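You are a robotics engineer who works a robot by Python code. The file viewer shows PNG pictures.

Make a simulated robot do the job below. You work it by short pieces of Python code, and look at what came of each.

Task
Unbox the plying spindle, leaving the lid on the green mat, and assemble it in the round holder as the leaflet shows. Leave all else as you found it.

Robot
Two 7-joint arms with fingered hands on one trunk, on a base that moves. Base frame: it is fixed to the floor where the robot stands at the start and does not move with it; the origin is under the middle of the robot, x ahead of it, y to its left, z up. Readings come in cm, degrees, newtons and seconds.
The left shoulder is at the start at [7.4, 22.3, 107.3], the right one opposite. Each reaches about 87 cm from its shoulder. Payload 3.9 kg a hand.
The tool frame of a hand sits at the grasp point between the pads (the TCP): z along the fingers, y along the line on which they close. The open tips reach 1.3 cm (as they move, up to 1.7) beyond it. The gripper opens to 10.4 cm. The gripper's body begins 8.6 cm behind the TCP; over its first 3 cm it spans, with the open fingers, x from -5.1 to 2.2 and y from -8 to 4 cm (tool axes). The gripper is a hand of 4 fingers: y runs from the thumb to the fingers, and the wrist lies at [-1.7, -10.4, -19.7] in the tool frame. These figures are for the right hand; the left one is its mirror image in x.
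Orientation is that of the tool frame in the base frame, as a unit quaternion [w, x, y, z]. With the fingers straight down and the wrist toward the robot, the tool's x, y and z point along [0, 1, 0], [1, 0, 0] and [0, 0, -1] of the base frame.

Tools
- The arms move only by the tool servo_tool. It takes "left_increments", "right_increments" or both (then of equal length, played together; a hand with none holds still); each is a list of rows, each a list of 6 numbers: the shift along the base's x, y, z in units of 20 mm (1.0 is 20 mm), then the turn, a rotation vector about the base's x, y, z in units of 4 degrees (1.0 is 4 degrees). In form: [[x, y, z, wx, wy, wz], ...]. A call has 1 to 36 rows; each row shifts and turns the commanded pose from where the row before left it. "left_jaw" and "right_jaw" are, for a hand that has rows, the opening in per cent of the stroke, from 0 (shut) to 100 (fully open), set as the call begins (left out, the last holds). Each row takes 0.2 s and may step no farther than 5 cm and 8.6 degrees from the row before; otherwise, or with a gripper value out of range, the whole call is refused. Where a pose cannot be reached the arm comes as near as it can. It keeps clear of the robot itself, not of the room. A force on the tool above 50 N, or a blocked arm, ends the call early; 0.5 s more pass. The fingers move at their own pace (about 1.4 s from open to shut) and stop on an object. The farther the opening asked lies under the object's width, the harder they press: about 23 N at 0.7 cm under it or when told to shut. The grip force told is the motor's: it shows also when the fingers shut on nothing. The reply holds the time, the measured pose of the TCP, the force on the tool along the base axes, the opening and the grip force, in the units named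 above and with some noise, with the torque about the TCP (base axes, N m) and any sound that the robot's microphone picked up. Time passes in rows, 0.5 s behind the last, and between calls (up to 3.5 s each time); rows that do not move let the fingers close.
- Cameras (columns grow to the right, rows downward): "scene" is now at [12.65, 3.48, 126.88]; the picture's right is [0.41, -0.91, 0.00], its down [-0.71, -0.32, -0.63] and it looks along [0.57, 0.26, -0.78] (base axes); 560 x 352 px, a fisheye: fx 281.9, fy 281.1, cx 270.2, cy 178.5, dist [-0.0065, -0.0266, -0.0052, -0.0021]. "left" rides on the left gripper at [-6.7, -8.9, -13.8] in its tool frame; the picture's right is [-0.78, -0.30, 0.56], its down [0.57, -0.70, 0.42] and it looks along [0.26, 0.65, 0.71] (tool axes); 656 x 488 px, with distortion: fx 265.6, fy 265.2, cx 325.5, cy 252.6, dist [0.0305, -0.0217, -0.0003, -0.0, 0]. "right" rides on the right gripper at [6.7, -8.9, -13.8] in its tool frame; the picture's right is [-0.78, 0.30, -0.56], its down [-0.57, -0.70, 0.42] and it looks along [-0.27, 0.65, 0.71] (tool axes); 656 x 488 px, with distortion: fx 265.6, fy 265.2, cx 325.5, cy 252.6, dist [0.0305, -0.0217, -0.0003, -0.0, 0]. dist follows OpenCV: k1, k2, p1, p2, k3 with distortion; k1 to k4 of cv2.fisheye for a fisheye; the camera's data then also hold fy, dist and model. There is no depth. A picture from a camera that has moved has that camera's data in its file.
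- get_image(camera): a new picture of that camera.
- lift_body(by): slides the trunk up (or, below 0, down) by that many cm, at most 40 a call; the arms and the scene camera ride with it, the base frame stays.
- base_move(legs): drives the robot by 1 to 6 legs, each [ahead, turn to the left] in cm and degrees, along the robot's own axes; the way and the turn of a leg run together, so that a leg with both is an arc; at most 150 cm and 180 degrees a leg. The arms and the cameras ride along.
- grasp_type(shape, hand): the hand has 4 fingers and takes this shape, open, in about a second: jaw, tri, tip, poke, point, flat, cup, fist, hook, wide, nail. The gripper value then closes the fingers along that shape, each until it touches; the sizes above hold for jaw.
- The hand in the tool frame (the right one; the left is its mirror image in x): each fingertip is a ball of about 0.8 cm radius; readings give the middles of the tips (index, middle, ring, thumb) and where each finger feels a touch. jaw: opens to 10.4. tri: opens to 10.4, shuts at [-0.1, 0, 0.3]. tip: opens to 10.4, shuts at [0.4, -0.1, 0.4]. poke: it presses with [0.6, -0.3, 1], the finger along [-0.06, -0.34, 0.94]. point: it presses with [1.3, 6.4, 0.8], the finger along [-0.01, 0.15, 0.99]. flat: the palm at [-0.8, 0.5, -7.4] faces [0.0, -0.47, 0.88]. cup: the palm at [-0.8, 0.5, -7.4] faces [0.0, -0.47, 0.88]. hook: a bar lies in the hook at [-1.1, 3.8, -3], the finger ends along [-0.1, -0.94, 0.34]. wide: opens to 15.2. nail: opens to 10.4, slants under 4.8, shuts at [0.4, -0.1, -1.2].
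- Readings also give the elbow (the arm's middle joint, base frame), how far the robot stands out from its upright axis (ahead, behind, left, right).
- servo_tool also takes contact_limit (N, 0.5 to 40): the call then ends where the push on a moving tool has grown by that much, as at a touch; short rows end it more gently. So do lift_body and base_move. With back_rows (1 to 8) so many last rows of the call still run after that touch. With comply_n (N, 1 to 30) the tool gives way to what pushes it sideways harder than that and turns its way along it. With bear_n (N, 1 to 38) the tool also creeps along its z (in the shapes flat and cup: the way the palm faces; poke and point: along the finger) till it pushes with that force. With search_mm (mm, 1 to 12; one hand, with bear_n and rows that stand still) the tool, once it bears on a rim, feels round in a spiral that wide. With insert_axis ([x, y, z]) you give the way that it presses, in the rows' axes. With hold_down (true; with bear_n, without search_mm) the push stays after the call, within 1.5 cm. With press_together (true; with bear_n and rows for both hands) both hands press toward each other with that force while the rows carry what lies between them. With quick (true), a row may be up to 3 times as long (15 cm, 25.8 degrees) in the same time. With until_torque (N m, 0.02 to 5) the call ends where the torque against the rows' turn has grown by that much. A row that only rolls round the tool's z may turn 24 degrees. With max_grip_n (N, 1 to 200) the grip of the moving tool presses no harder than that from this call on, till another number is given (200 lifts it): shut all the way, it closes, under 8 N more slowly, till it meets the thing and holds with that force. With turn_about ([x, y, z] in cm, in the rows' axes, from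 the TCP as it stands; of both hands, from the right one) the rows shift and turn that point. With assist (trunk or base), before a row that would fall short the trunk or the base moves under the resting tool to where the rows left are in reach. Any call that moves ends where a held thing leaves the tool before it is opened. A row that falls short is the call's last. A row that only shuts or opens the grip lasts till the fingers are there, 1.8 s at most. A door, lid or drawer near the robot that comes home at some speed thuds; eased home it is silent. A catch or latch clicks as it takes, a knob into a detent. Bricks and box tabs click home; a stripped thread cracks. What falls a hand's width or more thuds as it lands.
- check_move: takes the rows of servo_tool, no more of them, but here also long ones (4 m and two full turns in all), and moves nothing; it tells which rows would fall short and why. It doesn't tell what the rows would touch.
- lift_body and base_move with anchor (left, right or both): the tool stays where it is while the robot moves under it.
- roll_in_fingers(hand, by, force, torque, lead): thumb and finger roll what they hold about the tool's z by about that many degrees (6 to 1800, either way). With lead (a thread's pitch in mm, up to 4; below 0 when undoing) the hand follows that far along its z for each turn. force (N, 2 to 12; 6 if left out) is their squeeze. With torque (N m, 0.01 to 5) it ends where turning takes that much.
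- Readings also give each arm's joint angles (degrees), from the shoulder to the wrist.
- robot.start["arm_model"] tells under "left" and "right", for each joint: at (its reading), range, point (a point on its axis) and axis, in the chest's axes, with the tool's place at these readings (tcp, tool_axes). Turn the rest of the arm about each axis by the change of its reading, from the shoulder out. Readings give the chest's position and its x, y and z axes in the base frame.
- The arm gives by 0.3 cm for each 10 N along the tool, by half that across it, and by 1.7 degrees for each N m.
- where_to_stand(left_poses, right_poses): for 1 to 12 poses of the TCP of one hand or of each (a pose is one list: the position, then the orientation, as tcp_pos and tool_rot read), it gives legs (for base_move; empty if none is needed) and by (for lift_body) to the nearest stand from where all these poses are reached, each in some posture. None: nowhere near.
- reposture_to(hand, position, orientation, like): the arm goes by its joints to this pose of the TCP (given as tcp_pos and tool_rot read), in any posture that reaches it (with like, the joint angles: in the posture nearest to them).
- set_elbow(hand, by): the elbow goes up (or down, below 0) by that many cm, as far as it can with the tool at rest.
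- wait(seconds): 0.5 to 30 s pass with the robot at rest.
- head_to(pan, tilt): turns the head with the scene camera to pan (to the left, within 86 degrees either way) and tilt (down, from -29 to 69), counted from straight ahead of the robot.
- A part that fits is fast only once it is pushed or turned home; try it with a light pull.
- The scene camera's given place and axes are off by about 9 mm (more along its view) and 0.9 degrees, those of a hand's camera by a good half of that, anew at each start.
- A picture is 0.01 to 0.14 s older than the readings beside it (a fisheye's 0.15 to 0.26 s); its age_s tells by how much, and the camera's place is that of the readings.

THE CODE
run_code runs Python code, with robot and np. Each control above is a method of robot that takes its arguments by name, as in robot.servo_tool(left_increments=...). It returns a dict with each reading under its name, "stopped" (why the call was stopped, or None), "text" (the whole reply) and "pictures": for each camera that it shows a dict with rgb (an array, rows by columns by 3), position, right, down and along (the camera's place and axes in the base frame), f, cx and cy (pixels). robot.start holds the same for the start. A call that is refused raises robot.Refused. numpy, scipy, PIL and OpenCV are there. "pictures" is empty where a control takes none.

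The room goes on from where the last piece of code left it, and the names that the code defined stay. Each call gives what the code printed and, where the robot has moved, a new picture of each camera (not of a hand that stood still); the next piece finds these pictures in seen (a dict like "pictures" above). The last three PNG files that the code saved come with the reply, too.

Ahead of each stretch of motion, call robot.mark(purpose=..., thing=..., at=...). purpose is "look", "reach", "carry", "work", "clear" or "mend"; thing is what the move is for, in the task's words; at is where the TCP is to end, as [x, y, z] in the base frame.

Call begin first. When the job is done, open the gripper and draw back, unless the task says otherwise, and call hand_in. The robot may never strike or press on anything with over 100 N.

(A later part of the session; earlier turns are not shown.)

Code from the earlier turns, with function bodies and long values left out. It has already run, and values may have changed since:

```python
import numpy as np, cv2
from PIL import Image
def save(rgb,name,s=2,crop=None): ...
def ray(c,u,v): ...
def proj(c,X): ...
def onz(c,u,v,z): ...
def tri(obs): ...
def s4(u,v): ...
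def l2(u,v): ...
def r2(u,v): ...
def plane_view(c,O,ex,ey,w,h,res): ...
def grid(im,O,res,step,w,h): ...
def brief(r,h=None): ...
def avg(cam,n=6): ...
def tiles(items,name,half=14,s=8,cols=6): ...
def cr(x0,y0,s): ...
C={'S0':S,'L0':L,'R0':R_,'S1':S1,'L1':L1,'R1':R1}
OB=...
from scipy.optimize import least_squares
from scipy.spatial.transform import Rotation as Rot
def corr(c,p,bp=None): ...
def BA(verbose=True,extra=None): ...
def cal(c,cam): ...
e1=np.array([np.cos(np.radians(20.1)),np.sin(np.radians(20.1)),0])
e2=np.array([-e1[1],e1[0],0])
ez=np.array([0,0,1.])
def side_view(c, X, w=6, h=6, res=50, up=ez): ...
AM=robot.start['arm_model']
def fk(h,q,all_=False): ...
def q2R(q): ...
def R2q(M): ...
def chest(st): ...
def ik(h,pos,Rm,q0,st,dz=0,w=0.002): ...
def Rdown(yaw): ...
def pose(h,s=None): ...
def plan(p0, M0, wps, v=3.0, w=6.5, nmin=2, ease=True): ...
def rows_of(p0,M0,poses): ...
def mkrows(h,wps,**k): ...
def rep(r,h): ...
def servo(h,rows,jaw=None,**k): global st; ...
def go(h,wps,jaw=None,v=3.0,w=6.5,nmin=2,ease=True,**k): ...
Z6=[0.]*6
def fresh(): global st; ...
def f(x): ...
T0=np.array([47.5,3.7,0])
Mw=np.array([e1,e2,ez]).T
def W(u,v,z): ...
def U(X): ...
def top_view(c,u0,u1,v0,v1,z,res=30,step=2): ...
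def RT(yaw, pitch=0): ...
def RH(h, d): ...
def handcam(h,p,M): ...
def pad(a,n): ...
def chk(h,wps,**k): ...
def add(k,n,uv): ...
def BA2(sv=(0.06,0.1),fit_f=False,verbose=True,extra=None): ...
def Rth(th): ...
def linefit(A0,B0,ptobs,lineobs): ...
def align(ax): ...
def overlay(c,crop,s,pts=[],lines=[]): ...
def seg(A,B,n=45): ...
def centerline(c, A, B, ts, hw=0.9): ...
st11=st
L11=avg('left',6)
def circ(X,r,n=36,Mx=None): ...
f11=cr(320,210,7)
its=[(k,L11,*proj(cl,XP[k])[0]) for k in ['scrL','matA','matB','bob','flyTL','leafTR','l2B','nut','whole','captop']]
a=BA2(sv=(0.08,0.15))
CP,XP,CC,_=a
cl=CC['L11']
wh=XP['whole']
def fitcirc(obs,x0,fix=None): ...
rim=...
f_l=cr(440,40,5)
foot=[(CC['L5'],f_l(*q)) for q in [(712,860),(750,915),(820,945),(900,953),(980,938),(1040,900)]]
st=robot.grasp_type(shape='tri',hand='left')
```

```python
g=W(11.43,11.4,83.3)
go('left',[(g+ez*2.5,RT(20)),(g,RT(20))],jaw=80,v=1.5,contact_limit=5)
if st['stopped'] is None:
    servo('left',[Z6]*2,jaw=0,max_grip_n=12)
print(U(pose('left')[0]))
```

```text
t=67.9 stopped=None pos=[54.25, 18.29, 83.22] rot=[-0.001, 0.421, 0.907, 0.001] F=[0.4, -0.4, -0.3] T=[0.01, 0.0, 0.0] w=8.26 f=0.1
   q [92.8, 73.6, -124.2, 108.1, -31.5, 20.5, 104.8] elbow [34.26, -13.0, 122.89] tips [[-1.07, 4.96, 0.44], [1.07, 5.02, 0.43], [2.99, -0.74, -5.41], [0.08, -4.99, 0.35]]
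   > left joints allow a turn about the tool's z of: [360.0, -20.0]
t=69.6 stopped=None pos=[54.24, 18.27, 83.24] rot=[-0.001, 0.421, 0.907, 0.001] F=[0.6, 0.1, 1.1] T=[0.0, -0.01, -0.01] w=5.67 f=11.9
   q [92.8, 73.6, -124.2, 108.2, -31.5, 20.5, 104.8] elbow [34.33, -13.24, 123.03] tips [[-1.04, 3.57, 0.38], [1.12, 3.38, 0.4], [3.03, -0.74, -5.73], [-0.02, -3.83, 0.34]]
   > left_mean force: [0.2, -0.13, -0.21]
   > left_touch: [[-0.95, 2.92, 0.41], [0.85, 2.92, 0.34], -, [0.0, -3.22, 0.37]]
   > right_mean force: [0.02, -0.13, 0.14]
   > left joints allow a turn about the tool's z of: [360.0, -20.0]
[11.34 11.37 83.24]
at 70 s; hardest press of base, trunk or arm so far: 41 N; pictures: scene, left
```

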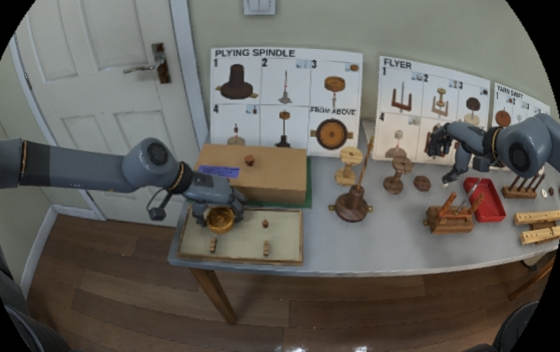

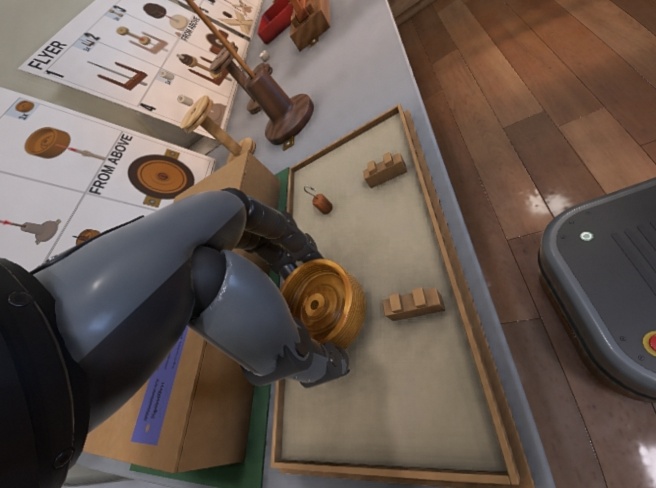

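```python
L12=avg('left',3); st12=st
p,M=pose('left')
tg=W(41.45,18.2,106.3)
robot.mark(purpose="carry",thing="the whorl, to the top of the shaft",at=[float(x) for x in tg])
go('left',[(p+ez*3,RT(20)),(W(15,12,94),RT(20)),(W(30,15.7,106.3),RT(20)),(tg,RT(20))],v=2.4)
```

```text
t=74.6 stopped=None pos=[80.18, 34.9, 106.56] rot=[-0.001, 0.422, 0.907, -0.002] F=[-0.6, -0.2, -0.4] T=[0.0, 0.0, -0.02] w=5.64 f=12.4
   q [124.8, 30.7, -116.6, 77.0, -19.6, 37.3, 142.9] elbow [52.92, 1.4, 133.79] tips [[-1.0, 3.34, 0.42], [1.09, 3.3, 0.42], [2.96, -0.47, -6.38], [-0.06, -3.98, 0.24]]
   > left_touch: [[-0.91, 2.87, 0.42], [0.96, 2.79, 0.41], -, [-0.01, -3.29, 0.29]]
   > left joints allow a turn about the tool's z of: [60.0, -40.0]
at 75 s; hardest press of base, trunk or arm so far: 41 N; pictures: scene, left
```

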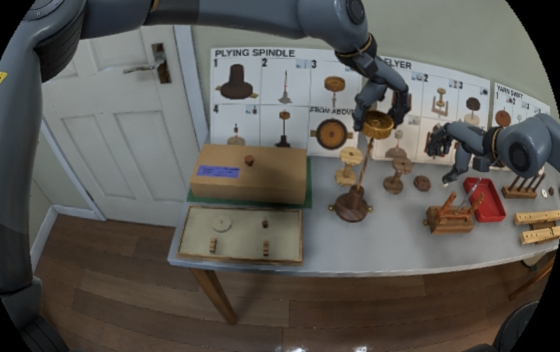

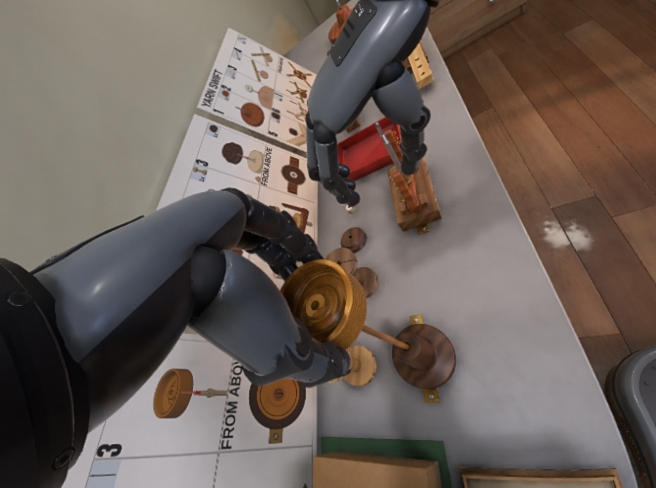

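```python
st13=st
L13=avg('left',6); R13=avg('right',6); S13=avg('scene',6)
cl,crr,cs=cal(L13,'left'),cal(R13,'right'),cal(S13,'scene')
p,M=pose('left'); print(U(p))
top=W(41.45,18.2,104)
ims=[]
for c in (crr,cs,cl):
    im=side_view(c,top,9,14,48); im[::6,int(4.5*48)]=(0,255,0); ims.append(im)
    d=top-c['position']; print(U(T0+np.cross(d,ez)/np.linalg.norm(np.cross(d,ez))),U(c['position']))
Image.fromarray(np.hstack(ims)).save('t1.png')
save(L13['rgb'],'l.png',6,(270,245,470,410)); save(R13['rgb'],'r.png',6,(140,10,330,190))
```

```text
[ 41.41  18.07 106.56]
[0.86 0.51 0.  ] [ 51.25   1.88 112.9 ]
[ 0.93 -0.37  0.  ] [ 25.21 -22.23 135.38]
[ 0.85 -0.53  0.  ] [ 35.17   8.27 120.6 ]
at 75 s; hardest press of base, trunk or arm so far: 41 N; pictures: t1.png, l.png, r.png
```

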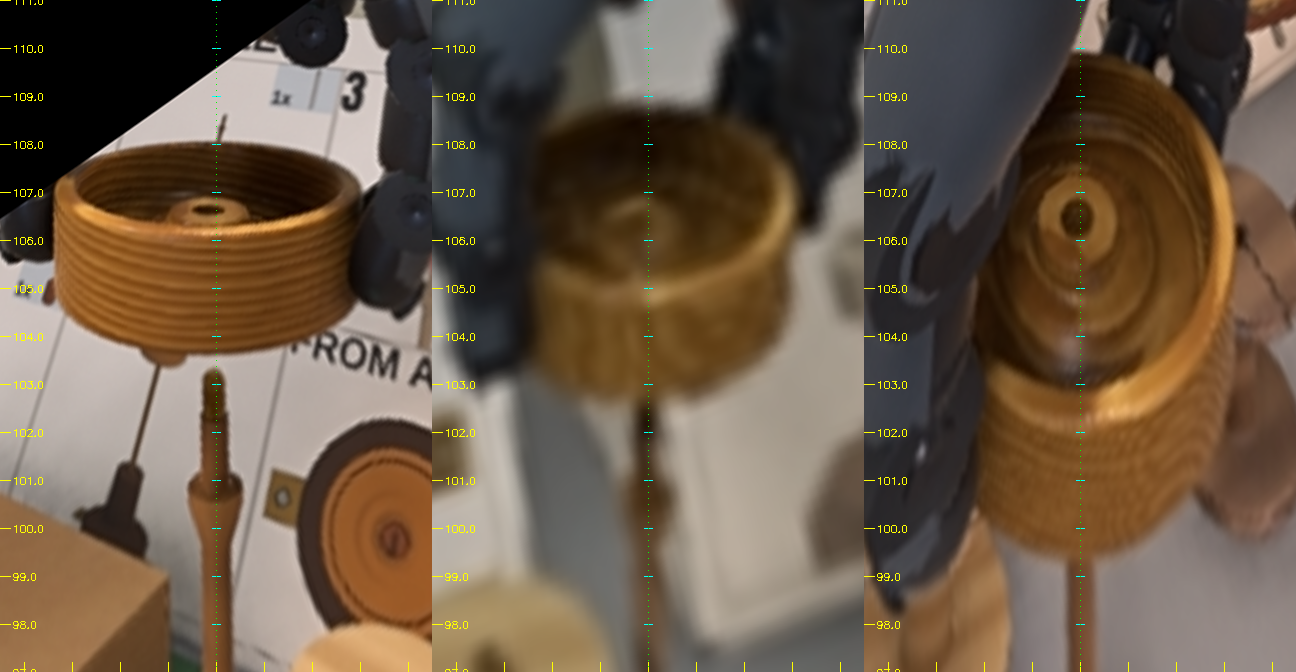

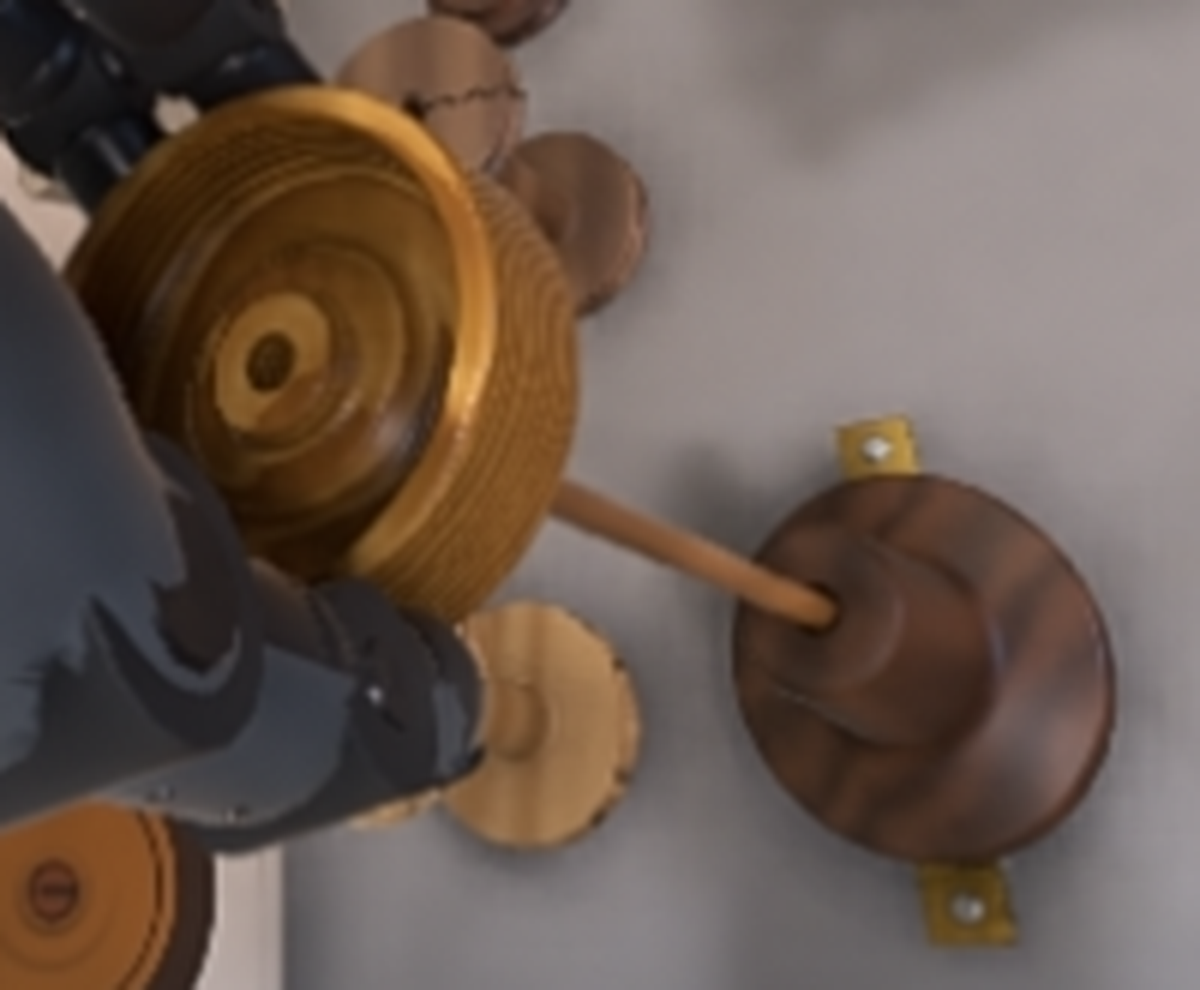

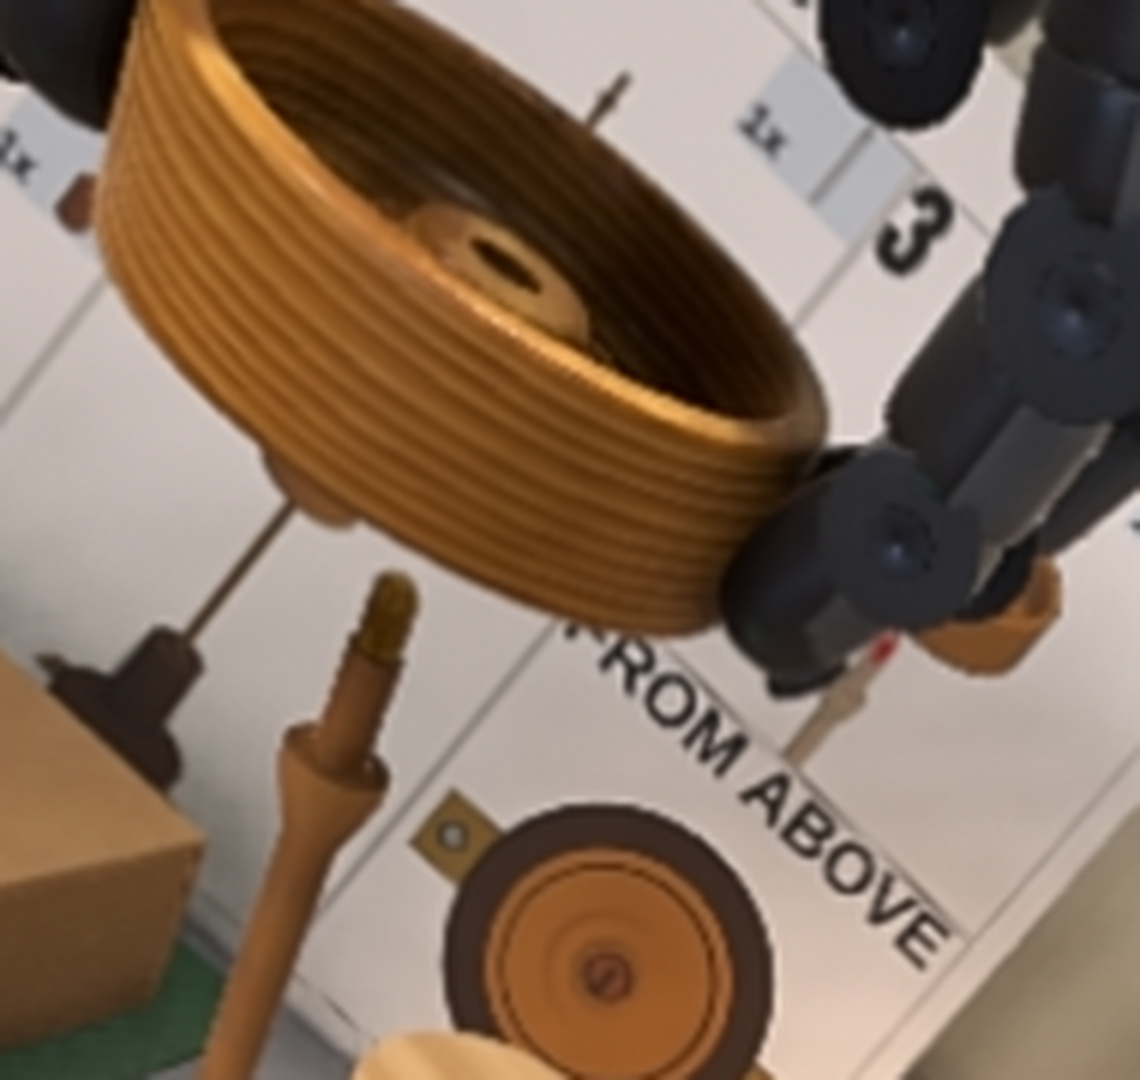

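```python
p,M=pose('left')
q0=p+0.10*e1+0.145*e2
robot.mark(purpose="work",thing="the whorl, down onto the shaft's collar",at=[float(x) for x in q0-ez*4.15])
go('left',[(q0-ez*0.8,None),(q0-ez*4.6,None)],v=0.35,ease=False,contact_limit=3)
p,M=pose('left'); print(U(p))
L14=avg('left',4); R14=avg('right',4)
cl,crr=cal(L14,'left'),cal(R14,'right')
top=W(41.45,18.2,102)
ims=[]
for c in (crr,cl):
    im=side_view(c,top,9,12,60); im[::6,int(4.5*60)]=(0,255,0); ims.append(im)
Image.fromarray(np.hstack(ims)).save('t1.png')
```

```text
t=78.1 stopped=stopped in row 14 (left hand): the force on the tool changed by as much as was asked; the commanded pose now lies on the row's line, as far along as the tool got pos=[80.3, 35.16, 102.19] rot=[-0.001, 0.422, 0.907, -0.001] F=[-0.2, -0.3, -0.4] T=[-0.02, -0.04, -0.02] w=5.63 f=12.0
   q [121.3, 29.0, -117.4, 77.9, -20.7, 32.8, 142.0] elbow [52.63, 2.22, 131.92] tips [[-1.0, 3.34, 0.42], [1.09, 3.3, 0.42], [3.03, -0.37, -6.36], [-0.06, -3.98, 0.24]]
   > left_touch: [[-0.91, 2.89, 0.35], [0.92, 2.85, 0.42], -, [0.06, -3.38, 0.3]]
   > left joints allow a turn about the tool's z of: [60.0, -30.0]
   > stopped in row 14 (left hand): the force on the tool changed by as much as was asked; the commanded pose now lies on the row's line, as far along as the tool got
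[ 41.61  18.27 102.19]
at 78 s; hardest press of base, trunk or arm so far: 41 N; pictures: scene, left, t1.png
```

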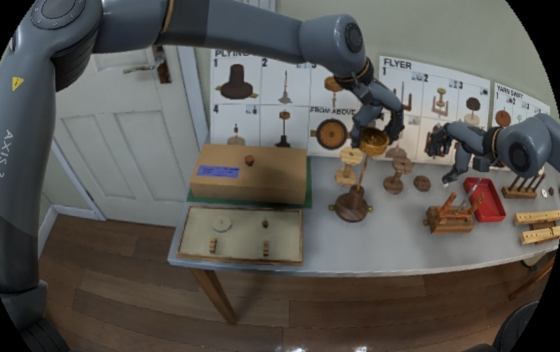

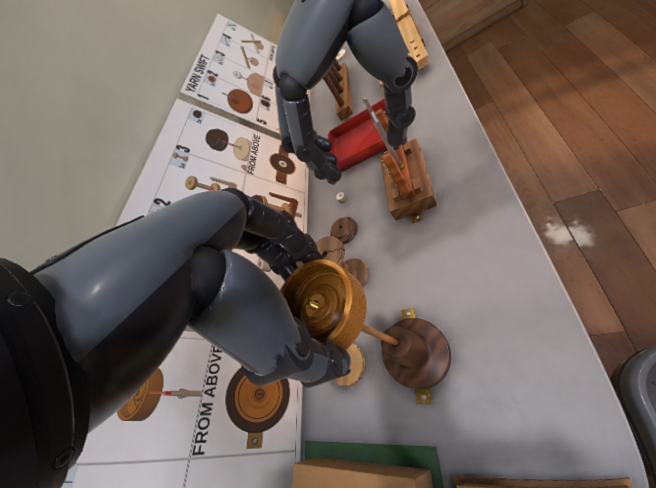

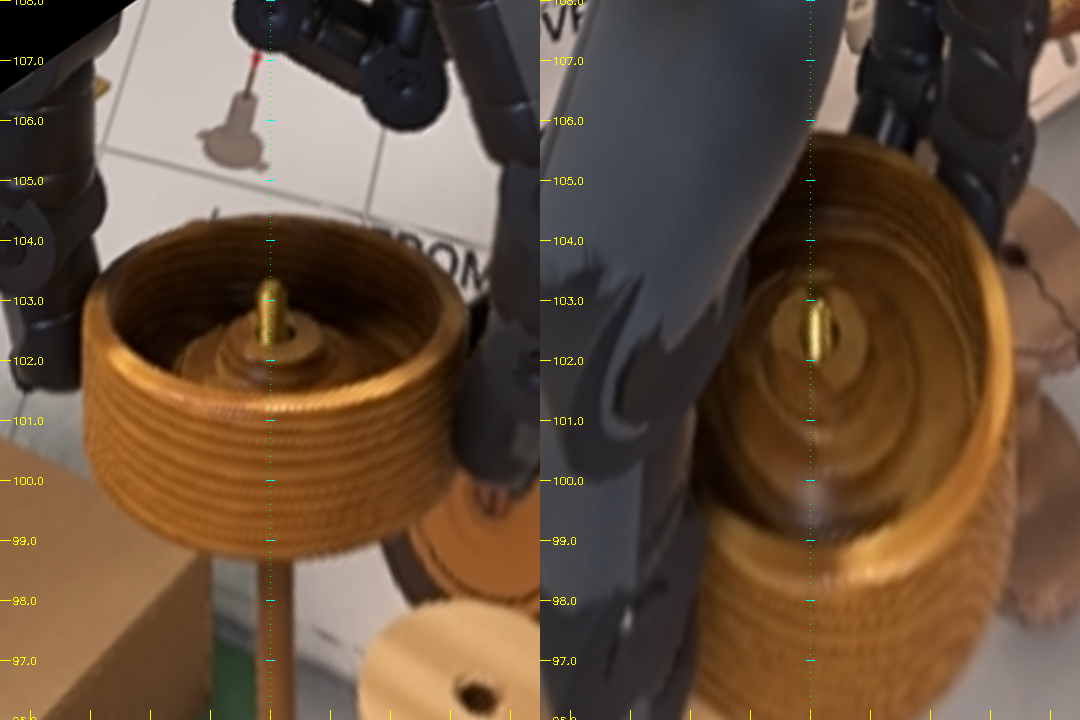

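```python
st14=st
pl,Ml=pose('left'); pr,Mr=pose('right')
SH=W(41.6,18.2,96)
def slerpM(A_,B_,t): return Rot.from_rotvec(Rot.from_matrix(B_@A_.T).as_rotvec()*t).as_matrix()@A_
for d in (145,155,165):
    Mh=RH('right',d)
    pre=SH-Mh[:,2]*5.5
    wps=[(W(52,15,98),slerpM(Mr,Mh,0.55)),(pre,Mh),(SH-Mh[:,2]*0.35,Mh)]
    print(d,chk('right',wps,v=2.5,w=6.5))
    q=np.array(st['right_joint angles'])
    for a_,b_ in plan(pr,Mr,wps,v=2.5,w=6.5)[::4]:
        q,e,el=ik('right',a_,b_,q,st); print('  ',U(a_),q.round(0),round(e,1),U(el),'wrist',U(a_+b_@np.array([-1.7,-10.4,-19.7])))
print(chk('left',[(pl+ez*4.5,None),(W(31,14.5,104),RT(20)),(W(21.35,11.55,88),RT(20)),(W(21.35,11.55,82.8),RT(20))]))
o,d=ray(cal(L14,'left'),314.6,304.5); o=Ml.T@(o-pl); d=Ml.T@d; print('whorl hole in tool',o+d*(-0.25-o[2])/d[2])
```

```text
145 (21, ['right hand would fall short: row 9, 10, 11, 12, 13, 14, 15, 16 (row 9: joint 3, 7 at its end (1 is at the shoulder); short by 0.4 cm and 3.0 degrees; another posture of the arm reaches the last pose; with assist the robot looks for a place from which the rows are in reach)'])
   [ 55.98  14.07 100.95] [  58.  125.  -65.  126.  -85.   28. -158.] 0.0 [ 74.37 -28.79 128.15] wrist [ 60.17   0.83 118.45]
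   [54.9  14.38 99.85] [  63.  126.  -82.  127.  -68.   12. -167.] 0.0 [ 74.62 -29.73 127.33] wrist [ 6.2730e+01 -6.0000e-02  1.1499e+02]
   [52.74 14.86 98.4 ] [  35.  125.  -59.  126. -109.  -10. -100.] 0.0 [ 73.95 -27.03 129.12] wrist [ 64.03  -1.58 108.48]
   [50.01 14.81 96.92] [  28.  114.  -69.  125.  -84.  -34. -116.] 0.0 [ 75.93 -24.13 124.45] wrist [ 62.08  -3.56 100.9 ]
   [45.86 15.15 96.  ] [  23.   96.  -71.  123.  -75.  -52. -118.] 0.0 [ 77.03 -20.73 116.02] wrist [56.04 -4.67 94.3 ]
   [41.89 18.   96.  ] [  27.   87.  -71.  121.  -69.  -49. -128.] 0.0 [ 76.26 -18.14 112.16] wrist [52.06 -1.82 94.3 ]
155 (21, ['right hand would fall short: row 8, 9, 10, 11, 12, 13, 14, 15, 16, 17 (row 8: joint 3, 7 at its end (1 is at the shoulder); short by 0.4 cm and 3.0 degrees; another posture of the arm reaches the last pose; with assist the robot looks for a place from which the rows are in reach)'])
   [ 55.97  14.07 100.95] [  58.  125.  -65.  126.  -85.   28. -158.] 0.0 [ 74.37 -28.77 128.14] wrist [ 60.19   0.85 118.46]
   [54.87 14.38 99.85] [  72.  125.  -91.  126.  -66.   16. -172.] 0.0 [ 75.07 -29.7  126.23] wrist [ 63.16   0.52 115.29]
   [52.71 14.85 98.4 ] [ 123.  133. -147.  124.  -64.   13. -172.] 1.8 [ 76.06 -31.98 117.88] wrist [ 65.34  -0.25 108.97]
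   [50.16 15.15 96.9 ] [ 108.  115. -143.  119. -116.  -24.  -89.] 0.0 [ 76.27 -25.08 123.04] wrist [ 64.57  -1.36 101.26]
   [46.27 16.   96.  ] [  87.   93. -138.  115.  -85.  -57.  -98.] 0.0 [ 74.55 -15.02 122.14] wrist [59.73 -1.75 94.3 ]
   [41.92 18.05 96.  ] [  86.   85. -135.  115.  -76.  -58. -104.] 0.0 [ 72.94 -11.28 121.3 ] wrist [55.38  0.3  94.3 ]
165 (20, ['right hand would fall short: row 7, 8, 9, 10, 11, 12, 13, 14, 15, 16 (row 7: joint 3, 7 at its end (1 is at the shoulder); short by 0.4 cm and 4.0 degrees; another posture of the arm reaches the last pose; with assist the robot looks for a place from which the rows are in reach)'])
   [ 55.97  14.06 100.95] [  58.  125.  -66.  126.  -84.   28. -159.] 0.0 [ 74.37 -28.77 128.13] wrist [ 60.21   0.87 118.47]
   [54.69 14.27 99.75] [ 105.  126. -120.  123.  -72.   24. -172.] 0.0 [ 76.02 -30.18 122.44] wrist [ 63.79   1.01 115.27]
   [52.42 14.87 98.24] [ 125.  133. -147.  124.  -61.   18. -172.] 3.4 [ 76.13 -31.59 117.77] wrist [ 66.66   1.17 108.66]
   [49.85 15.75 96.65] [ 119.  134. -147.  130.  -42.   10. -172.] 9.6 [ 75.88 -32.78 118.15] wrist [ 66.49   1.29 100.26]
   [45.05 17.31 96.  ] [ 117.  131. -147.  136.  -27.    3. -172.] 14.7 [ 76.06 -31.9  119.09] wrist [61.39  2.16 94.3 ]
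(17, ['every row is in reach'])
whorl hole in tool [-0.15853105 -0.09575318 -0.25      ]
at 78 s; hardest press of base, trunk or arm so far: 41 N; pictures: scene
```

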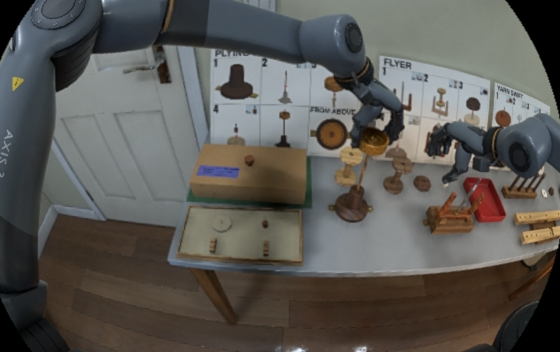

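```python
res=[]
for d in (125,135,145):
  Mh=RH('right',d); pre=SH-Mh[:,2]*5.5
  for yw,pt in [(100,35),(100,50),(85,30),(85,50),(115,45),(70,30)]:
    for mp in [W(54,15,99)]:
        Mm=RT(yw,pt); Mm=slerpM(Mm,Mh,0.15)
        wps=[(mp,Mm),(pre,Mh),(SH-Mh[:,2]*0.35,Mh)]
        n,t=chk('right',wps,v=2.5,w=6.5); print(d,yw,pt,n,t[0][:150])
```

```text
125 100 35 24 right hand would fall short: row 10, 11, 12, 13, 14, 15, 16, 17, 18, 19, 20, 21, 22, 23 (row 10: joint 2, 3, 5 at its end (1 is at the shoulder); shor
125 100 50 26 right hand would fall short: row 9, 10, 11, 12, 13, 14, 15, 16, 17, 18, 19, 20, 21, 22, 23, 24, 25 (row 9: joint 2, 5 at its end (1 is at the shoulder
125 85 30 24 right hand would fall short: row 10, 11, 12, 13, 14, 15, 16, 17, 18, 19, 20, 21, 22, 23 (row 10: joint 3, 4, 5 at its end (1 is at the shoulder); shor
125 85 50 27 right hand would fall short: row 9, 10, 13, 14, 15, 16, 17, 18, 19, 20, 21, 22, 23, 24, 25, 26 (row 9: joint 2, 4 at its end (1 is at the shoulder); s
125 115 45 27 every row is in reach
125 70 30 26 right hand would fall short: row 12, 13, 14, 15, 16, 17, 18, 19, 20, 21 (row 12: joint 2, 4 at its end (1 is at the shoulder); short by 0.5 cm and 3.0
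135 100 35 24 right hand would fall short: row 11, 12, 13, 14, 15, 16, 17, 18, 19, 20, 21, 22, 23 (row 11: joint 3, 5 at its end (1 is at the shoulder); short by 0.
135 100 50 26 right hand would fall short: row 9, 10, 12, 14, 15, 16, 17, 18, 19, 20, 21, 22, 23, 24, 25 (row 9: joint 2, 5 at its end (1 is at the shoulder); short
135 85 30 24 right hand would fall short: row 11, 12, 13, 14, 15, 16, 17, 18, 19, 20, 21, 22, 23 (row 11: joint 3, 4, 5 at its end (1 is at the shoulder); short by
135 85 50 26 right hand would fall short: row 8, 9, 10, 13, 15, 16, 17, 18, 19, 20, 21, 22, 23, 24, 25 (row 8: joint 2, 4 at its end (1 is at the shoulder); short 
135 115 45 26 right hand would fall short: row 6, 7, 8 (row 6: joint 7 at its end (1 is at the shoulder); short by 0.4 cm and 5.0 degrees; another posture of the ar
135 70 30 25 right hand would fall short: row 11, 12, 13, 14, 15, 16, 17, 18, 19, 20 (row 11: joint 4 at its end (1 is at the shoulder); short by 0.6 cm and 6.0 de
145 100 35 23 right hand would fall short: row 11, 12, 13, 14, 15, 16, 17, 18, 19, 20, 21, 22 (row 11: joint 3, 5 at its end (1 is at the shoulder); short by 0.4 cm
145 100 50 26 right hand would fall short: row 9, 12, 13, 14, 15, 16, 17, 18, 19, 20, 21, 22, 23, 24, 25 (row 9: joint 2, 5 at its end (1 is at the shoulder); short
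145 85 30 23 right hand would fall short: row 12, 13, 14, 15, 16, 17, 18, 19, 20, 21, 22 (row 12: joint 3, 5 at its end (1 is at the shoulder); short by 0.5 cm and
145 85 50 26 right hand would fall short: row 9, 13, 14, 15, 16, 17, 18, 19, 20, 21, 22, 23, 24, 25 (row 9: joint 2, 4, 5 at its end (1 is at the shoulder); short 
145 115 45 26 right hand would fall short: row 6, 7, 8, 9, 10, 11, 12, 13, 15, 17, 18, 19, 20, 21 (row 6: joint 7 at its end (1 is at the shoulder); short by 0.3 cm
145 70 30 25 right hand would fall short: row 11, 12, 13, 14, 15, 16, 17, 18, 19, 20 (row 11: joint 4 at its end (1 is at the shoulder); short by 0.4 cm and 4.0 de
at 78 s; hardest press of base, trunk or arm so far: 41 N; pictures: scene
```

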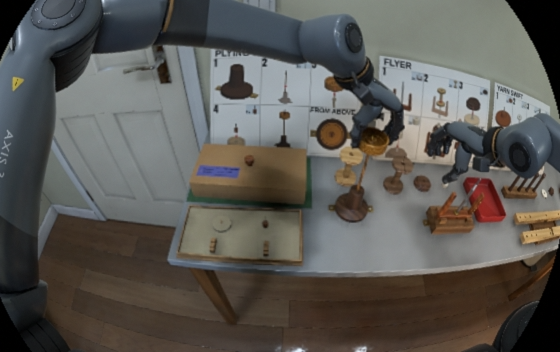

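```python
cp,cM=chest(st14)
def body_spheres(h,q,op=3.2):
    p,M,pts,axs=fk(h,q,True); s=1 if h=='right' else -1
    loc=[((1,op,0.4),.9),((-1.1,op,0.4),.9),((-3.2,op,0),.9),((0,-op,0.3),.9),((1,op+1.2,-4),1.3),((-3.5,op+1.2,-4),1.3),((0,-op-1.3,-4),1.5),((0.5,2,-8.5),2),((-3.2,2,-8.5),2),((-1.5,-2,-11),4),((-1.5,-5,-13),4.2),((6.7,-8.9,-14.5),2.5),((-1.7,-10.4,-19.7),5.5)]
    S_=[(p+M@(np.array(l)*[s,1,1]),r) for l,r in loc]
    for t in np.linspace(0,1,5): S_.append((pts[3]+(pts[5]-pts[3])*t,5.5))
    return np.array([Mw.T@(cM@x+cp-T0) for x,r in S_]),np.array([r for x,r in S_])
CYL={'shaft':(41.5,18.2,0.4,80,101),'whorl':(41.5,18.2,3.2,100.8,103.4),'holder':(41.8,18.1,1.8,80,87.5),'bob':(41.4,28.1,3,80,89),'bob2':(54.5,26.2,3,80,89.2),'flyL':(64.3,14.1,0.9,80,92.5),'flyM':(69.4,14,0.5,80,97.8),'flyR':(74,14.1,0.9,80,92.5),'flyB':(67,14.3,6,80,85)}
def clear(h,q):
    X,r=body_spheres(h,q); best=(99,None)
    for k,(u,v,R0,z0,z1) in CYL.items():
        dr=np.maximum(np.hypot(X[:,0]-u,X[:,1]-v)-R0,0); dz=np.maximum(np.maximum(X[:,2]-z1,z0-X[:,2]),0)
        c_=np.hypot(dr,dz)-r; i=c_.argmin()
        if c_[i]<best[0]: best=(round(c_[i],1),k,int(i))
    m=X[:,1]>-r; c_=(X[:,2]-r-80.1)[m].min()
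    if c_<best[0]: best=(round(c_,1),'table')
    return best
q0=np.array(st14['right_joint angles']); rg=np.array(AM['right']['range'])
rng=np.random.default_rng(0); out=[]
for d in (150,165):
    Mh=RH('right',d); pre=SH-Mh[:,2]*7
    sols=[]
    for i in range(60):
        qs=rg[:,0]+rng.random(7)*(rg[:,1]-rg[:,0])
        q,e,el=ik('right',pre,Mh,qs,st14,w=0.0005)
        if e<0.05 and min((q-rg[:,0]).min(),(rg[:,1]-q).min())>12 and not any(np.abs(q-s_).max()<12 for s_ in sols): sols.append(q)
    for q in sols:
        path=[q0+(q-q0)*t for t in np.linspace(0,1,16)]
        P_=np.array([U(cM@fk('right',x)[0]+cp) for x in path]); ln=np.linalg.norm(np.diff(P_,axis=0),axis=1).sum()
        out.append((ln,d,q.round(0),min(clear('right',x) for x in path),P_[:,2].min(),U(cM@fk('right',q,True)[2][3]+cp),P_[8]))
for o in sorted(out,key=lambda x:x[0])[:16]: print(round(o[0],1),*o[1:])
```

```text
12.9 150 [  37.  101.  -85.  120.  -85.  -51. -104.] (np.float64(3.3), 'whorl', 0) 96.0 [ 76.76 -20.58 118.87] [48.02 17.1  96.95]
12.9 150 [  57.  100. -107.  120.  -84.  -54. -104.] (np.float64(3.4), 'whorl', 0) 96.0 [ 76.31 -19.27 119.99] [48.18 17.35 97.2 ]
13.3 150 [  70.   99. -122.  120.  -84.  -56. -103.] (np.float64(3.3), 'whorl', 0) 96.0 [ 75.91 -18.29 120.8 ] [47.98 17.52 97.29]
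13.5 150 [  17.  100.  -64.  120.  -86.  -47. -105.] (np.float64(3.0), 'whorl', 0) 96.0 [ 77.14 -21.92 117.64] [47.43 16.87 96.57]
14.3 165 [  37.   99.  -76.  108. -113.  -43.  -74.] (np.float64(1.8), 'flyL', 9) 96.0 [ 76.63 -19.8  118.58] [51.23 20.24 98.01]
14.3 165 [  48.   99.  -89.  108. -112.  -45.  -75.] (np.float64(1.8), 'flyL', 9) 96.0 [ 76.34 -19.01 119.37] [51.45 20.3  98.08]
14.6 165 [  68.   98. -111.  108. -109.  -49.  -77.] (np.float64(1.8), 'flyL', 9) 96.0 [ 75.75 -17.62 120.68] [51.39 20.44 98.04]
15.2 165 [   1.   94.  -33.  108. -125.  -35.  -67.] (np.float64(1.8), 'flyL', 9) 96.0 [ 77.43 -23.08 114.91] [49.01 20.06 97.39]
24.9 165 [ 48. 101. -92. 129.  86.  45.  78.] (np.float64(-0.9), 'whorl', 1) 96.0 [ 76.49 -20.01 119.9 ] [ 44.02  14.86 101.83]
25.1 165 [  71.  100. -118.  129.   87.   48.   77.] (np.float64(-0.9), 'whorl', 1) 96.0 [ 75.91 -18.59 121.27] [ 43.69  14.51 101.82]
25.4 165 [ 26. 101. -69. 129.  85.  42.  78.] (np.float64(-0.9), 'whorl', 1) 96.0 [ 76.91 -21.22 118.64] [ 43.81  15.16 101.74]
26.4 165 [  7.  98. -48. 128.  83.  38.  79.] (np.float64(-0.9), 'whorl', 1) 96.0 [ 77.3  -22.68 116.98] [ 43.24  15.56 101.57]
32.5 165 [-21.  74. -14. 124.  51.  19.  96.] (np.float64(-1.3), 'whorl', 4) 96.0 [ 76.44 -29.69 106.27] [ 39.75  17.17 100.6 ]
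33.4 165 [-22.  62. -12. 119.  18.  17. 122.] (np.float64(-1.5), 'whorl', 6) 95.46 [ 74.2  -31.64 101.32] [38.83 17.39 98.69]
33.7 165 [-21.  58. -10. 116.   3.  18. 134.] (np.float64(-1.5), 'whorl', 6) 94.93 [ 73.13 -32.11  99.58] [38.68 17.62 97.93]
40.6 150 [-29.  37.  -6. 124. -25.   5. 145.] (np.float64(-1.3), 'whorl', 4) 96.0 [ 65.8  -38.11  93.54] [33.05 15.25 98.45]
at 78 s; hardest press of base, trunk or arm so far: 41 N; pictures: none, as the robot has not moved
```

```python
Mh=RH('right',150); pre=SH-Mh[:,2]*6
def jpath(h,qa,qb,pend,Mend,n):
    p0,M0=pose(h); u=np.arange(1,n+1)/n; a=0.2
    u=np.where(u<a,u*u/(2*a),np.where(u>1-a,(1-a)-(1-u)**2/(2*a),u-a/2))/(1-a)
    F=lambda q:(cM@fk(h,q)[0]+cp,cM@fk(h,q)[1])
    (pa,Ma),(pb,Mb)=F(qa),F(qb); ps=[]
    for t in u:
        p,M=F(qa+(qb-qa)*t)
        dR=slerpM(M0@Ma.T,Mend@Mb.T,t); ps.append((p+(p0-pa)*(1-t)+(pend-pb)*t,dR@M))
    return ps
for seed in ([37,101,-85,120,-85,-51,-104],[57,100,-107,120,-84,-54,-104],[17,100,-64,120,-86,-47,-105]):
    qb,e,el=ik('right',pre,Mh,np.array(seed,float),st14)
    ps=jpath('right',q0,qb,pre,Mh,20); rr=rows_of(*pose('right'),ps)
    print(qb.round(0),np.linalg.norm(np.array(rr)[:,3:],axis=1).max()*4,robot.check_move(right_increments=rr+[[float(x) for x in Mh[:,2]*0.95]+[0,0,0]]*3)['text'][:300])
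```

```text
[  37.   99.  -85.  120.  -84.  -50. -106.] 5.936805600842997 every row is in reach
right fingertips at the last pose, as now bent (base frame): [[80.7, 38.2, 97.0], [80.7, 38.2, 94.9], [81.1, 38.1, 92.8], [79.7, 31.9, 96.0]]
[  57.   99. -107.  120.  -83.  -53. -106.] 6.1507305020893455 every row is in reach
right fingertips at the last pose, as now bent (base frame): [[80.7, 38.1, 97.0], [80.7, 38.1, 94.9], [81.1, 38.1, 92.8], [79.7, 31.9, 96.0]]
[  18.   98.  -64.  119.  -85.  -46. -107.] 6.205639453583832 every row is in reach
right fingertips at the last pose, as now bent (base frame): [[80.7, 38.1, 97.0], [80.7, 38.1, 94.9], [81.1, 38.1, 92.8], [79.7, 31.9, 96.0]]
at 78 s; hardest press of base, trunk or arm so far: 41 N; pictures: scene
```

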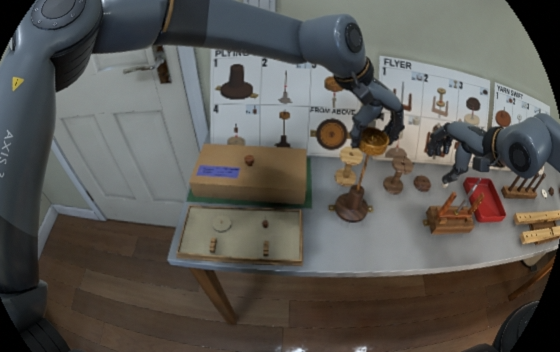

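```python
st=st14
qb,e,el=ik('right',pre,Mh,np.array([37,101,-85,120,-85,-51,-104.]),st14)
rr=[Z6]*3+rows_of(*pose('right'),jpath('right',q0,qb,pre,Mh,19))
lr=mkrows('left',[(pl+ez*4.3,None),(W(30,14.5,105.3),RT(20)),(W(21.35,11.3,88.5),RT(20))],v=2.4)
n=max(len(rr),len(lr)); print(len(rr),len(lr)); rr,lr=pad(rr,n),pad(lr,n)
t=robot.check_move(right_increments=rr,left_increments=lr)['text']; print(t)
if t.startswith('every row'):
    robot.mark(purpose="clear",thing="the whorl on the shaft",at=[float(x) for x in pl+ez*4.3])
    servo('left',[Z6],jaw=80)
    robot.mark(purpose="reach",thing="the hook cap in the box, and the shaft to steady it",at=[float(x) for x in W(21.35,11.55,82.8)])
    st=robot.servo_tool(right_increments=rr,left_increments=lr,right_jaw=35); rep(st,'right'); rep(st,'left')
```

```text
22 19
every row is in reach
left fingertips at the last pose, as now bent (base frame): [[66.9, 23.0, 88.1], [65.4, 24.6, 88.1], [61.4, 23.7, 94.9], [60.6, 19.1, 88.2]]
right fingertips at the last pose, as now bent (base frame): [[86.3, 37.1, 97.0], [86.3, 37.1, 94.9], [86.7, 37.1, 92.8], [85.3, 30.9, 96.0]]
t=79.5 stopped=None pos=[80.3, 35.17, 102.17] rot=[-0.001, 0.422, 0.907, -0.001] F=[0.2, 0.1, -0.1] T=[0.04, -0.01, 0.01] w=8.52 f=0.1
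   q [121.3, 29.0, -117.4, 77.9, -20.7, 32.8, 142.0] elbow [52.63, 2.22, 131.92] tips [[-1.03, 4.93, 0.34], [1.11, 4.99, 0.47], [3.05, -0.7, -5.52], [0.03, -5.11, 0.31]]
   > left_mean force: [-0.19, 0.24, 0.17]
   > right_mean force: [0.24, 0.17, -0.26]
   > left joints allow a turn about the tool's z of: [60.0, -30.0]
t=84.3 stopped=None pos=[86.21, 34.1, 95.96] rot=[0.706, -0.062, -0.703, -0.06] F=[0.3, 0.0, 0.3] T=[-0.07, 0.0, 0.0] w=3.66 f=0.0
   q [35.0, 99.0, -82.7, 120.0, -83.7, -49.8, -106.3] elbow [126.46, 10.81, 118.24] tips [[0.9, 2.63, 0.4], [-1.11, 2.58, 0.4], [-3.2, 2.61, -0.03], [0.04, -2.75, 0.34]]
   > left joints allow a turn about the tool's z of: [330.0, -20.0]
   > right joints allow a turn about the tool's z of: [40.0, -140.0]
t=84.3 stopped=None pos=[63.66, 21.62, 88.45] rot=[-0.001, 0.422, 0.907, -0.001] F=[1.2, -0.3, 0.9] T=[-0.01, -0.01, -0.01] w=8.52 f=0.0
   q [106.5, 61.1, -126.0, 109.9, -35.7, 16.9, 126.4] elbow [38.03, -7.2, 127.39] tips [[-1.03, 4.93, 0.34], [1.11, 4.99, 0.47], [3.04, -0.73, -5.4], [0.03, -5.11, 0.31]]
   > left joints allow a turn about the tool's z of: [330.0, -20.0]
   > right joints allow a turn about the tool's z of: [40.0, -140.0]
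at 84 s; hardest press of base, trunk or arm so far: 41 N; pictures: scene, right, left
```

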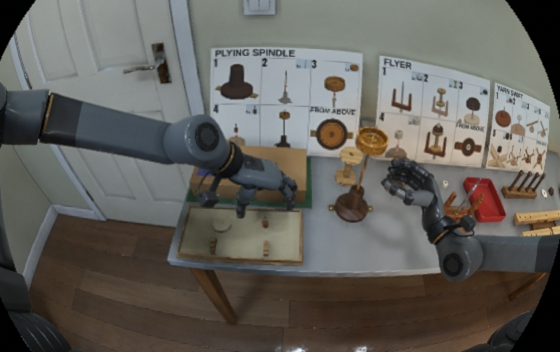

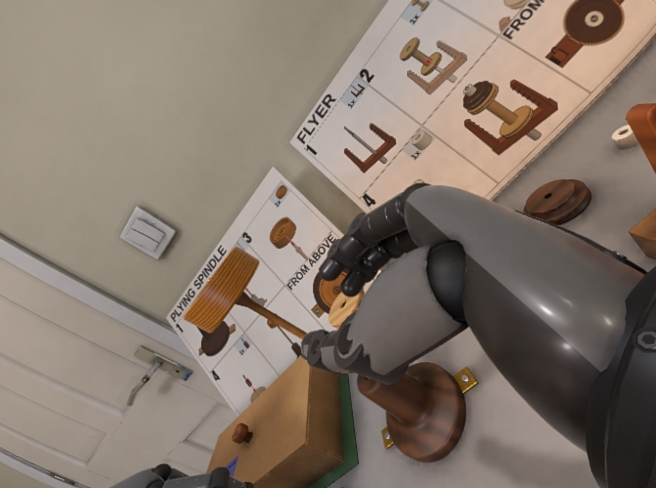

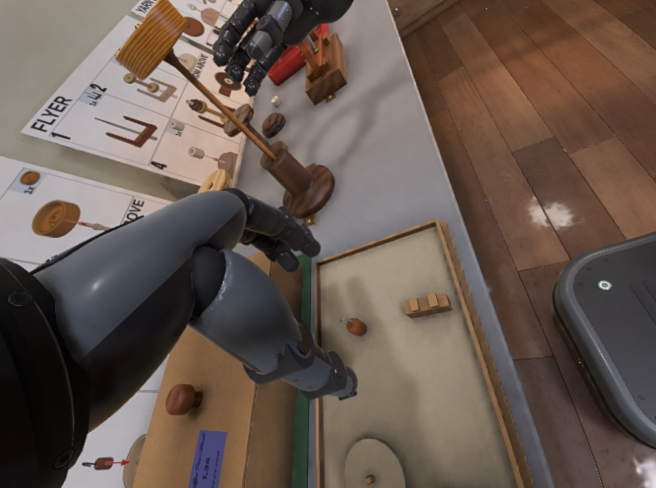

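```python
robot.mark(purpose="reach",thing="the hook cap in the box",at=[float(x) for x in W(21.35,11.55,82.8)])
st=robot.grasp_type(shape='tip',hand='left'); rep(st,'left'); st15=st
L15=avg('left',6); R15=avg('right',6); S15=avg('scene',4)
cl,crr,cs=cal(L15,'left'),cal(R15,'right'),cal(S15,'scene')
top=W(41.6,18.2,96)
ims=[]
for c in (crr,cs,cl):
    im=side_view(c,top,8,20,42); im[::6,int(4*42)]=(0,255,0); ims.append(im)
    d=top-c['position']; print(U(T0+np.cross(d,ez)/np.linalg.norm(np.cross(d,ez))),U(c['position']))
Image.fromarray(np.hstack(ims)).save('t1.png')
its=[(k,L15,*proj(cl,XP[k])[0]) for k in ['captop','scrL','nut','flyTL','leafTR']]+[(k,R15,*proj(crr,XP[k])[0]) for k in ['scrL','scrR','nut','leafTR','flyTL','leafTL','l2C']]
tiles(its,'t.png',half=14,s=7,cols=6)
```

```text
t=85.2 stopped=None pos=[63.66, 21.62, 88.46] rot=[-0.001, 0.422, 0.907, -0.001] F=[0.6, -0.4, -0.2] T=[-0.05, 0.03, -0.04] w=9.82 f=0.0
   q [106.5, 61.2, -126.0, 109.9, -35.7, 16.9, 126.4] elbow [38.03, -7.2, 127.39] tips [[-1.19, 5.48, 0.43], [1.13, -0.43, -4.42], [3.04, -0.73, -5.4], [-0.03, -5.98, 0.02]]
[0.81 0.58 0.  ] [ 54.09   0.64 102.78]
[ 0.93 -0.38  0.  ] [ 25.19 -22.24 135.39]
[ 0.54 -0.84  0.  ] [ 15.11   1.31 102.65]
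at 85 s; hardest press of base, trunk or arm so far: 41 N; pictures: scene, left, t1.png, t.png
```

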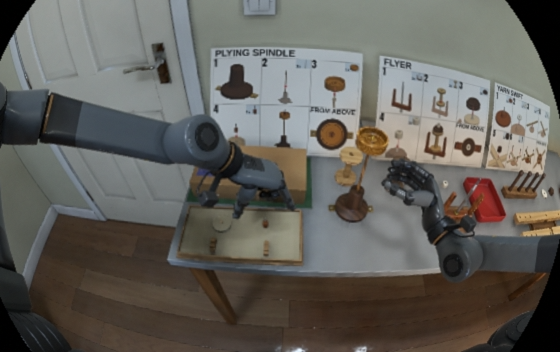

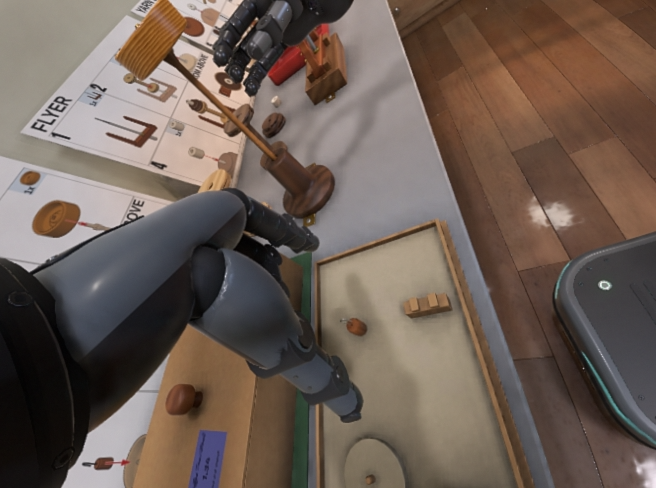

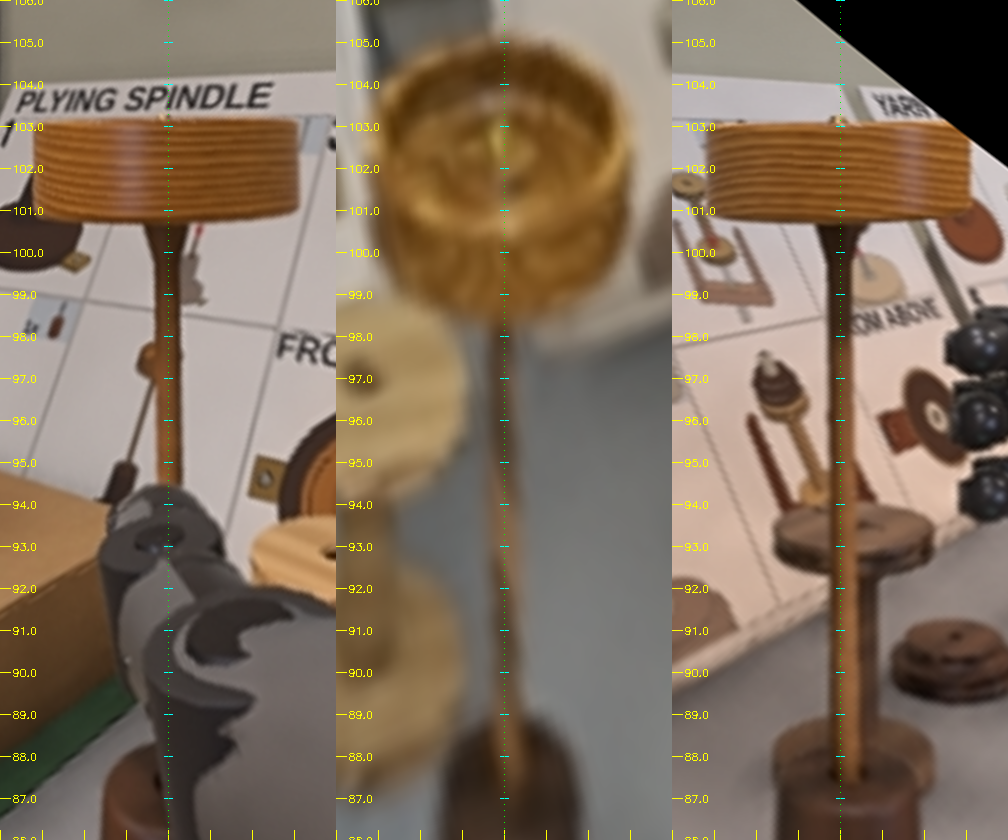

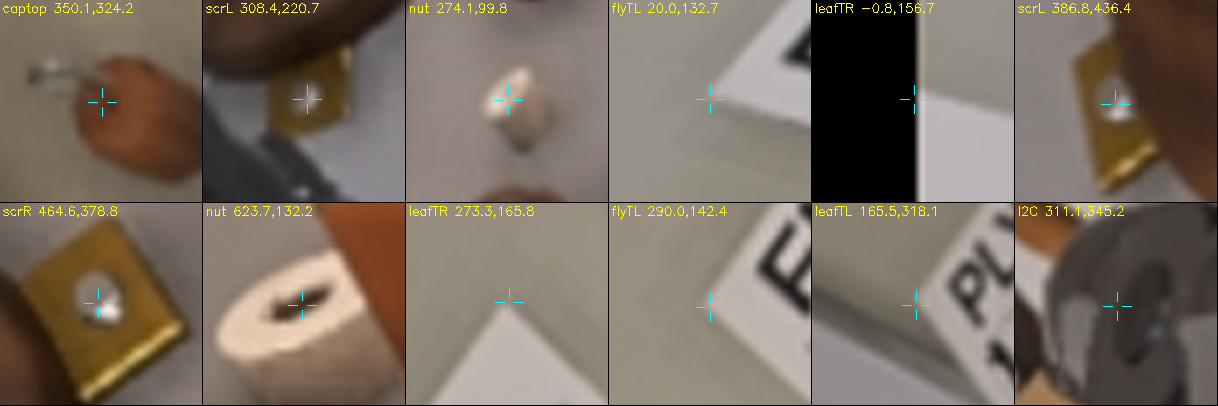

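```python
X,e=tri([(CC['L7'],322.2,227.2),(CC['L11'],358.2,235.2),(cl,351.3,323.3),(CC['L6'],*OB['captop']['L6'])]); print(U(X),e); CAP=X
st=st15
Ml=RT(20); off=np.array([-0.38,-0.1,0])
gl=np.r_[CAP[:2],83.6]-Ml@off
gr=W(41.68,18.17,96)-Mh@np.array([0,-0.1,0.35])
rr=mkrows('right',[(gr,Mh)],v=1.1); lr=mkrows('left',[(gl+ez*1.5,Ml),(gl,Ml)],v=0.9)
n=max(len(rr),len(lr)); rr,lr=pad(rr,n),pad(lr,n)
robot.mark(purpose="reach",thing="the shaft to steady it, and the hook cap",at=[float(x) for x in gr])
st=robot.servo_tool(right_increments=rr,left_increments=lr,left_jaw=24,contact_limit=4); rep(st,'right'); rep(st,'left'); st16=st
L16=avg('left',6); R16=avg('right',4); cl,crr=cal(L16,'left'),cal(R16,'right')
pl,Ml_=pose('left'); pr,Mr=pose('right'); print('cap in tool',(Ml_.T@(CAP-pl)).round(2),'shaft in tool',(Mr.T@(W(41.62,18.2,96)-pr)).round(2))
tp=[pl+Ml_@np.array(t) for t in st['left_fingertips']]
Image.fromarray(overlay(cl,(270,250,380,370),9,[CAP,tp[0],tp[3]],[circ(CAP,0.61,16),circ(CAP-ez*1.65,0.61,16)])).save('l.png')
```

```text
[21.37 11.51 83.01] [0.04, 0.05, 0.08, 0.02]
t=88.0 stopped=None pos=[80.88, 34.97, 95.97] rot=[0.705, -0.061, -0.704, -0.061] F=[-0.5, 0.2, -0.2] T=[0.0, -0.02, 0.01] w=3.66 f=0.1
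   q [37.1, 89.9, -80.7, 118.4, -75.3, -47.2, -117.2] elbow [124.89, 13.61, 114.71] tips [[0.9, 2.63, 0.4], [-1.11, 2.58, 0.4], [-3.2, 2.61, -0.03], [0.04, -2.75, 0.34]]
   > left joints allow a turn about the tool's z of: [360.0, -150.0]
   > right joints allow a turn about the tool's z of: [360.0, -140.0]
t=88.0 stopped=None pos=[63.53, 22.28, 83.59] rot=[-0.001, 0.422, 0.907, -0.001] F=[0.2, -0.1, -1.1] T=[-0.03, 0.0, -0.04] w=2.52 f=0.0
   q [98.6, 57.4, -124.4, 105.5, -35.4, 13.7, 122.4] elbow [38.1, -5.63, 123.87] tips [[-0.94, 2.03, 0.35], [1.12, -0.31, -4.58], [3.04, -0.73, -5.4], [0.09, -2.19, 0.31]]
   > left joints allow a turn about the tool's z of: [360.0, -150.0]
   > right joints allow a turn about the tool's z of: [360.0, -140.0]
cap in tool [-0.38 -0.21  0.58] shaft in tool [0.03 0.03 0.56]
at 88 s; hardest press of base, trunk or arm so far: 41 N; pictures: scene, right, left, l.png
```

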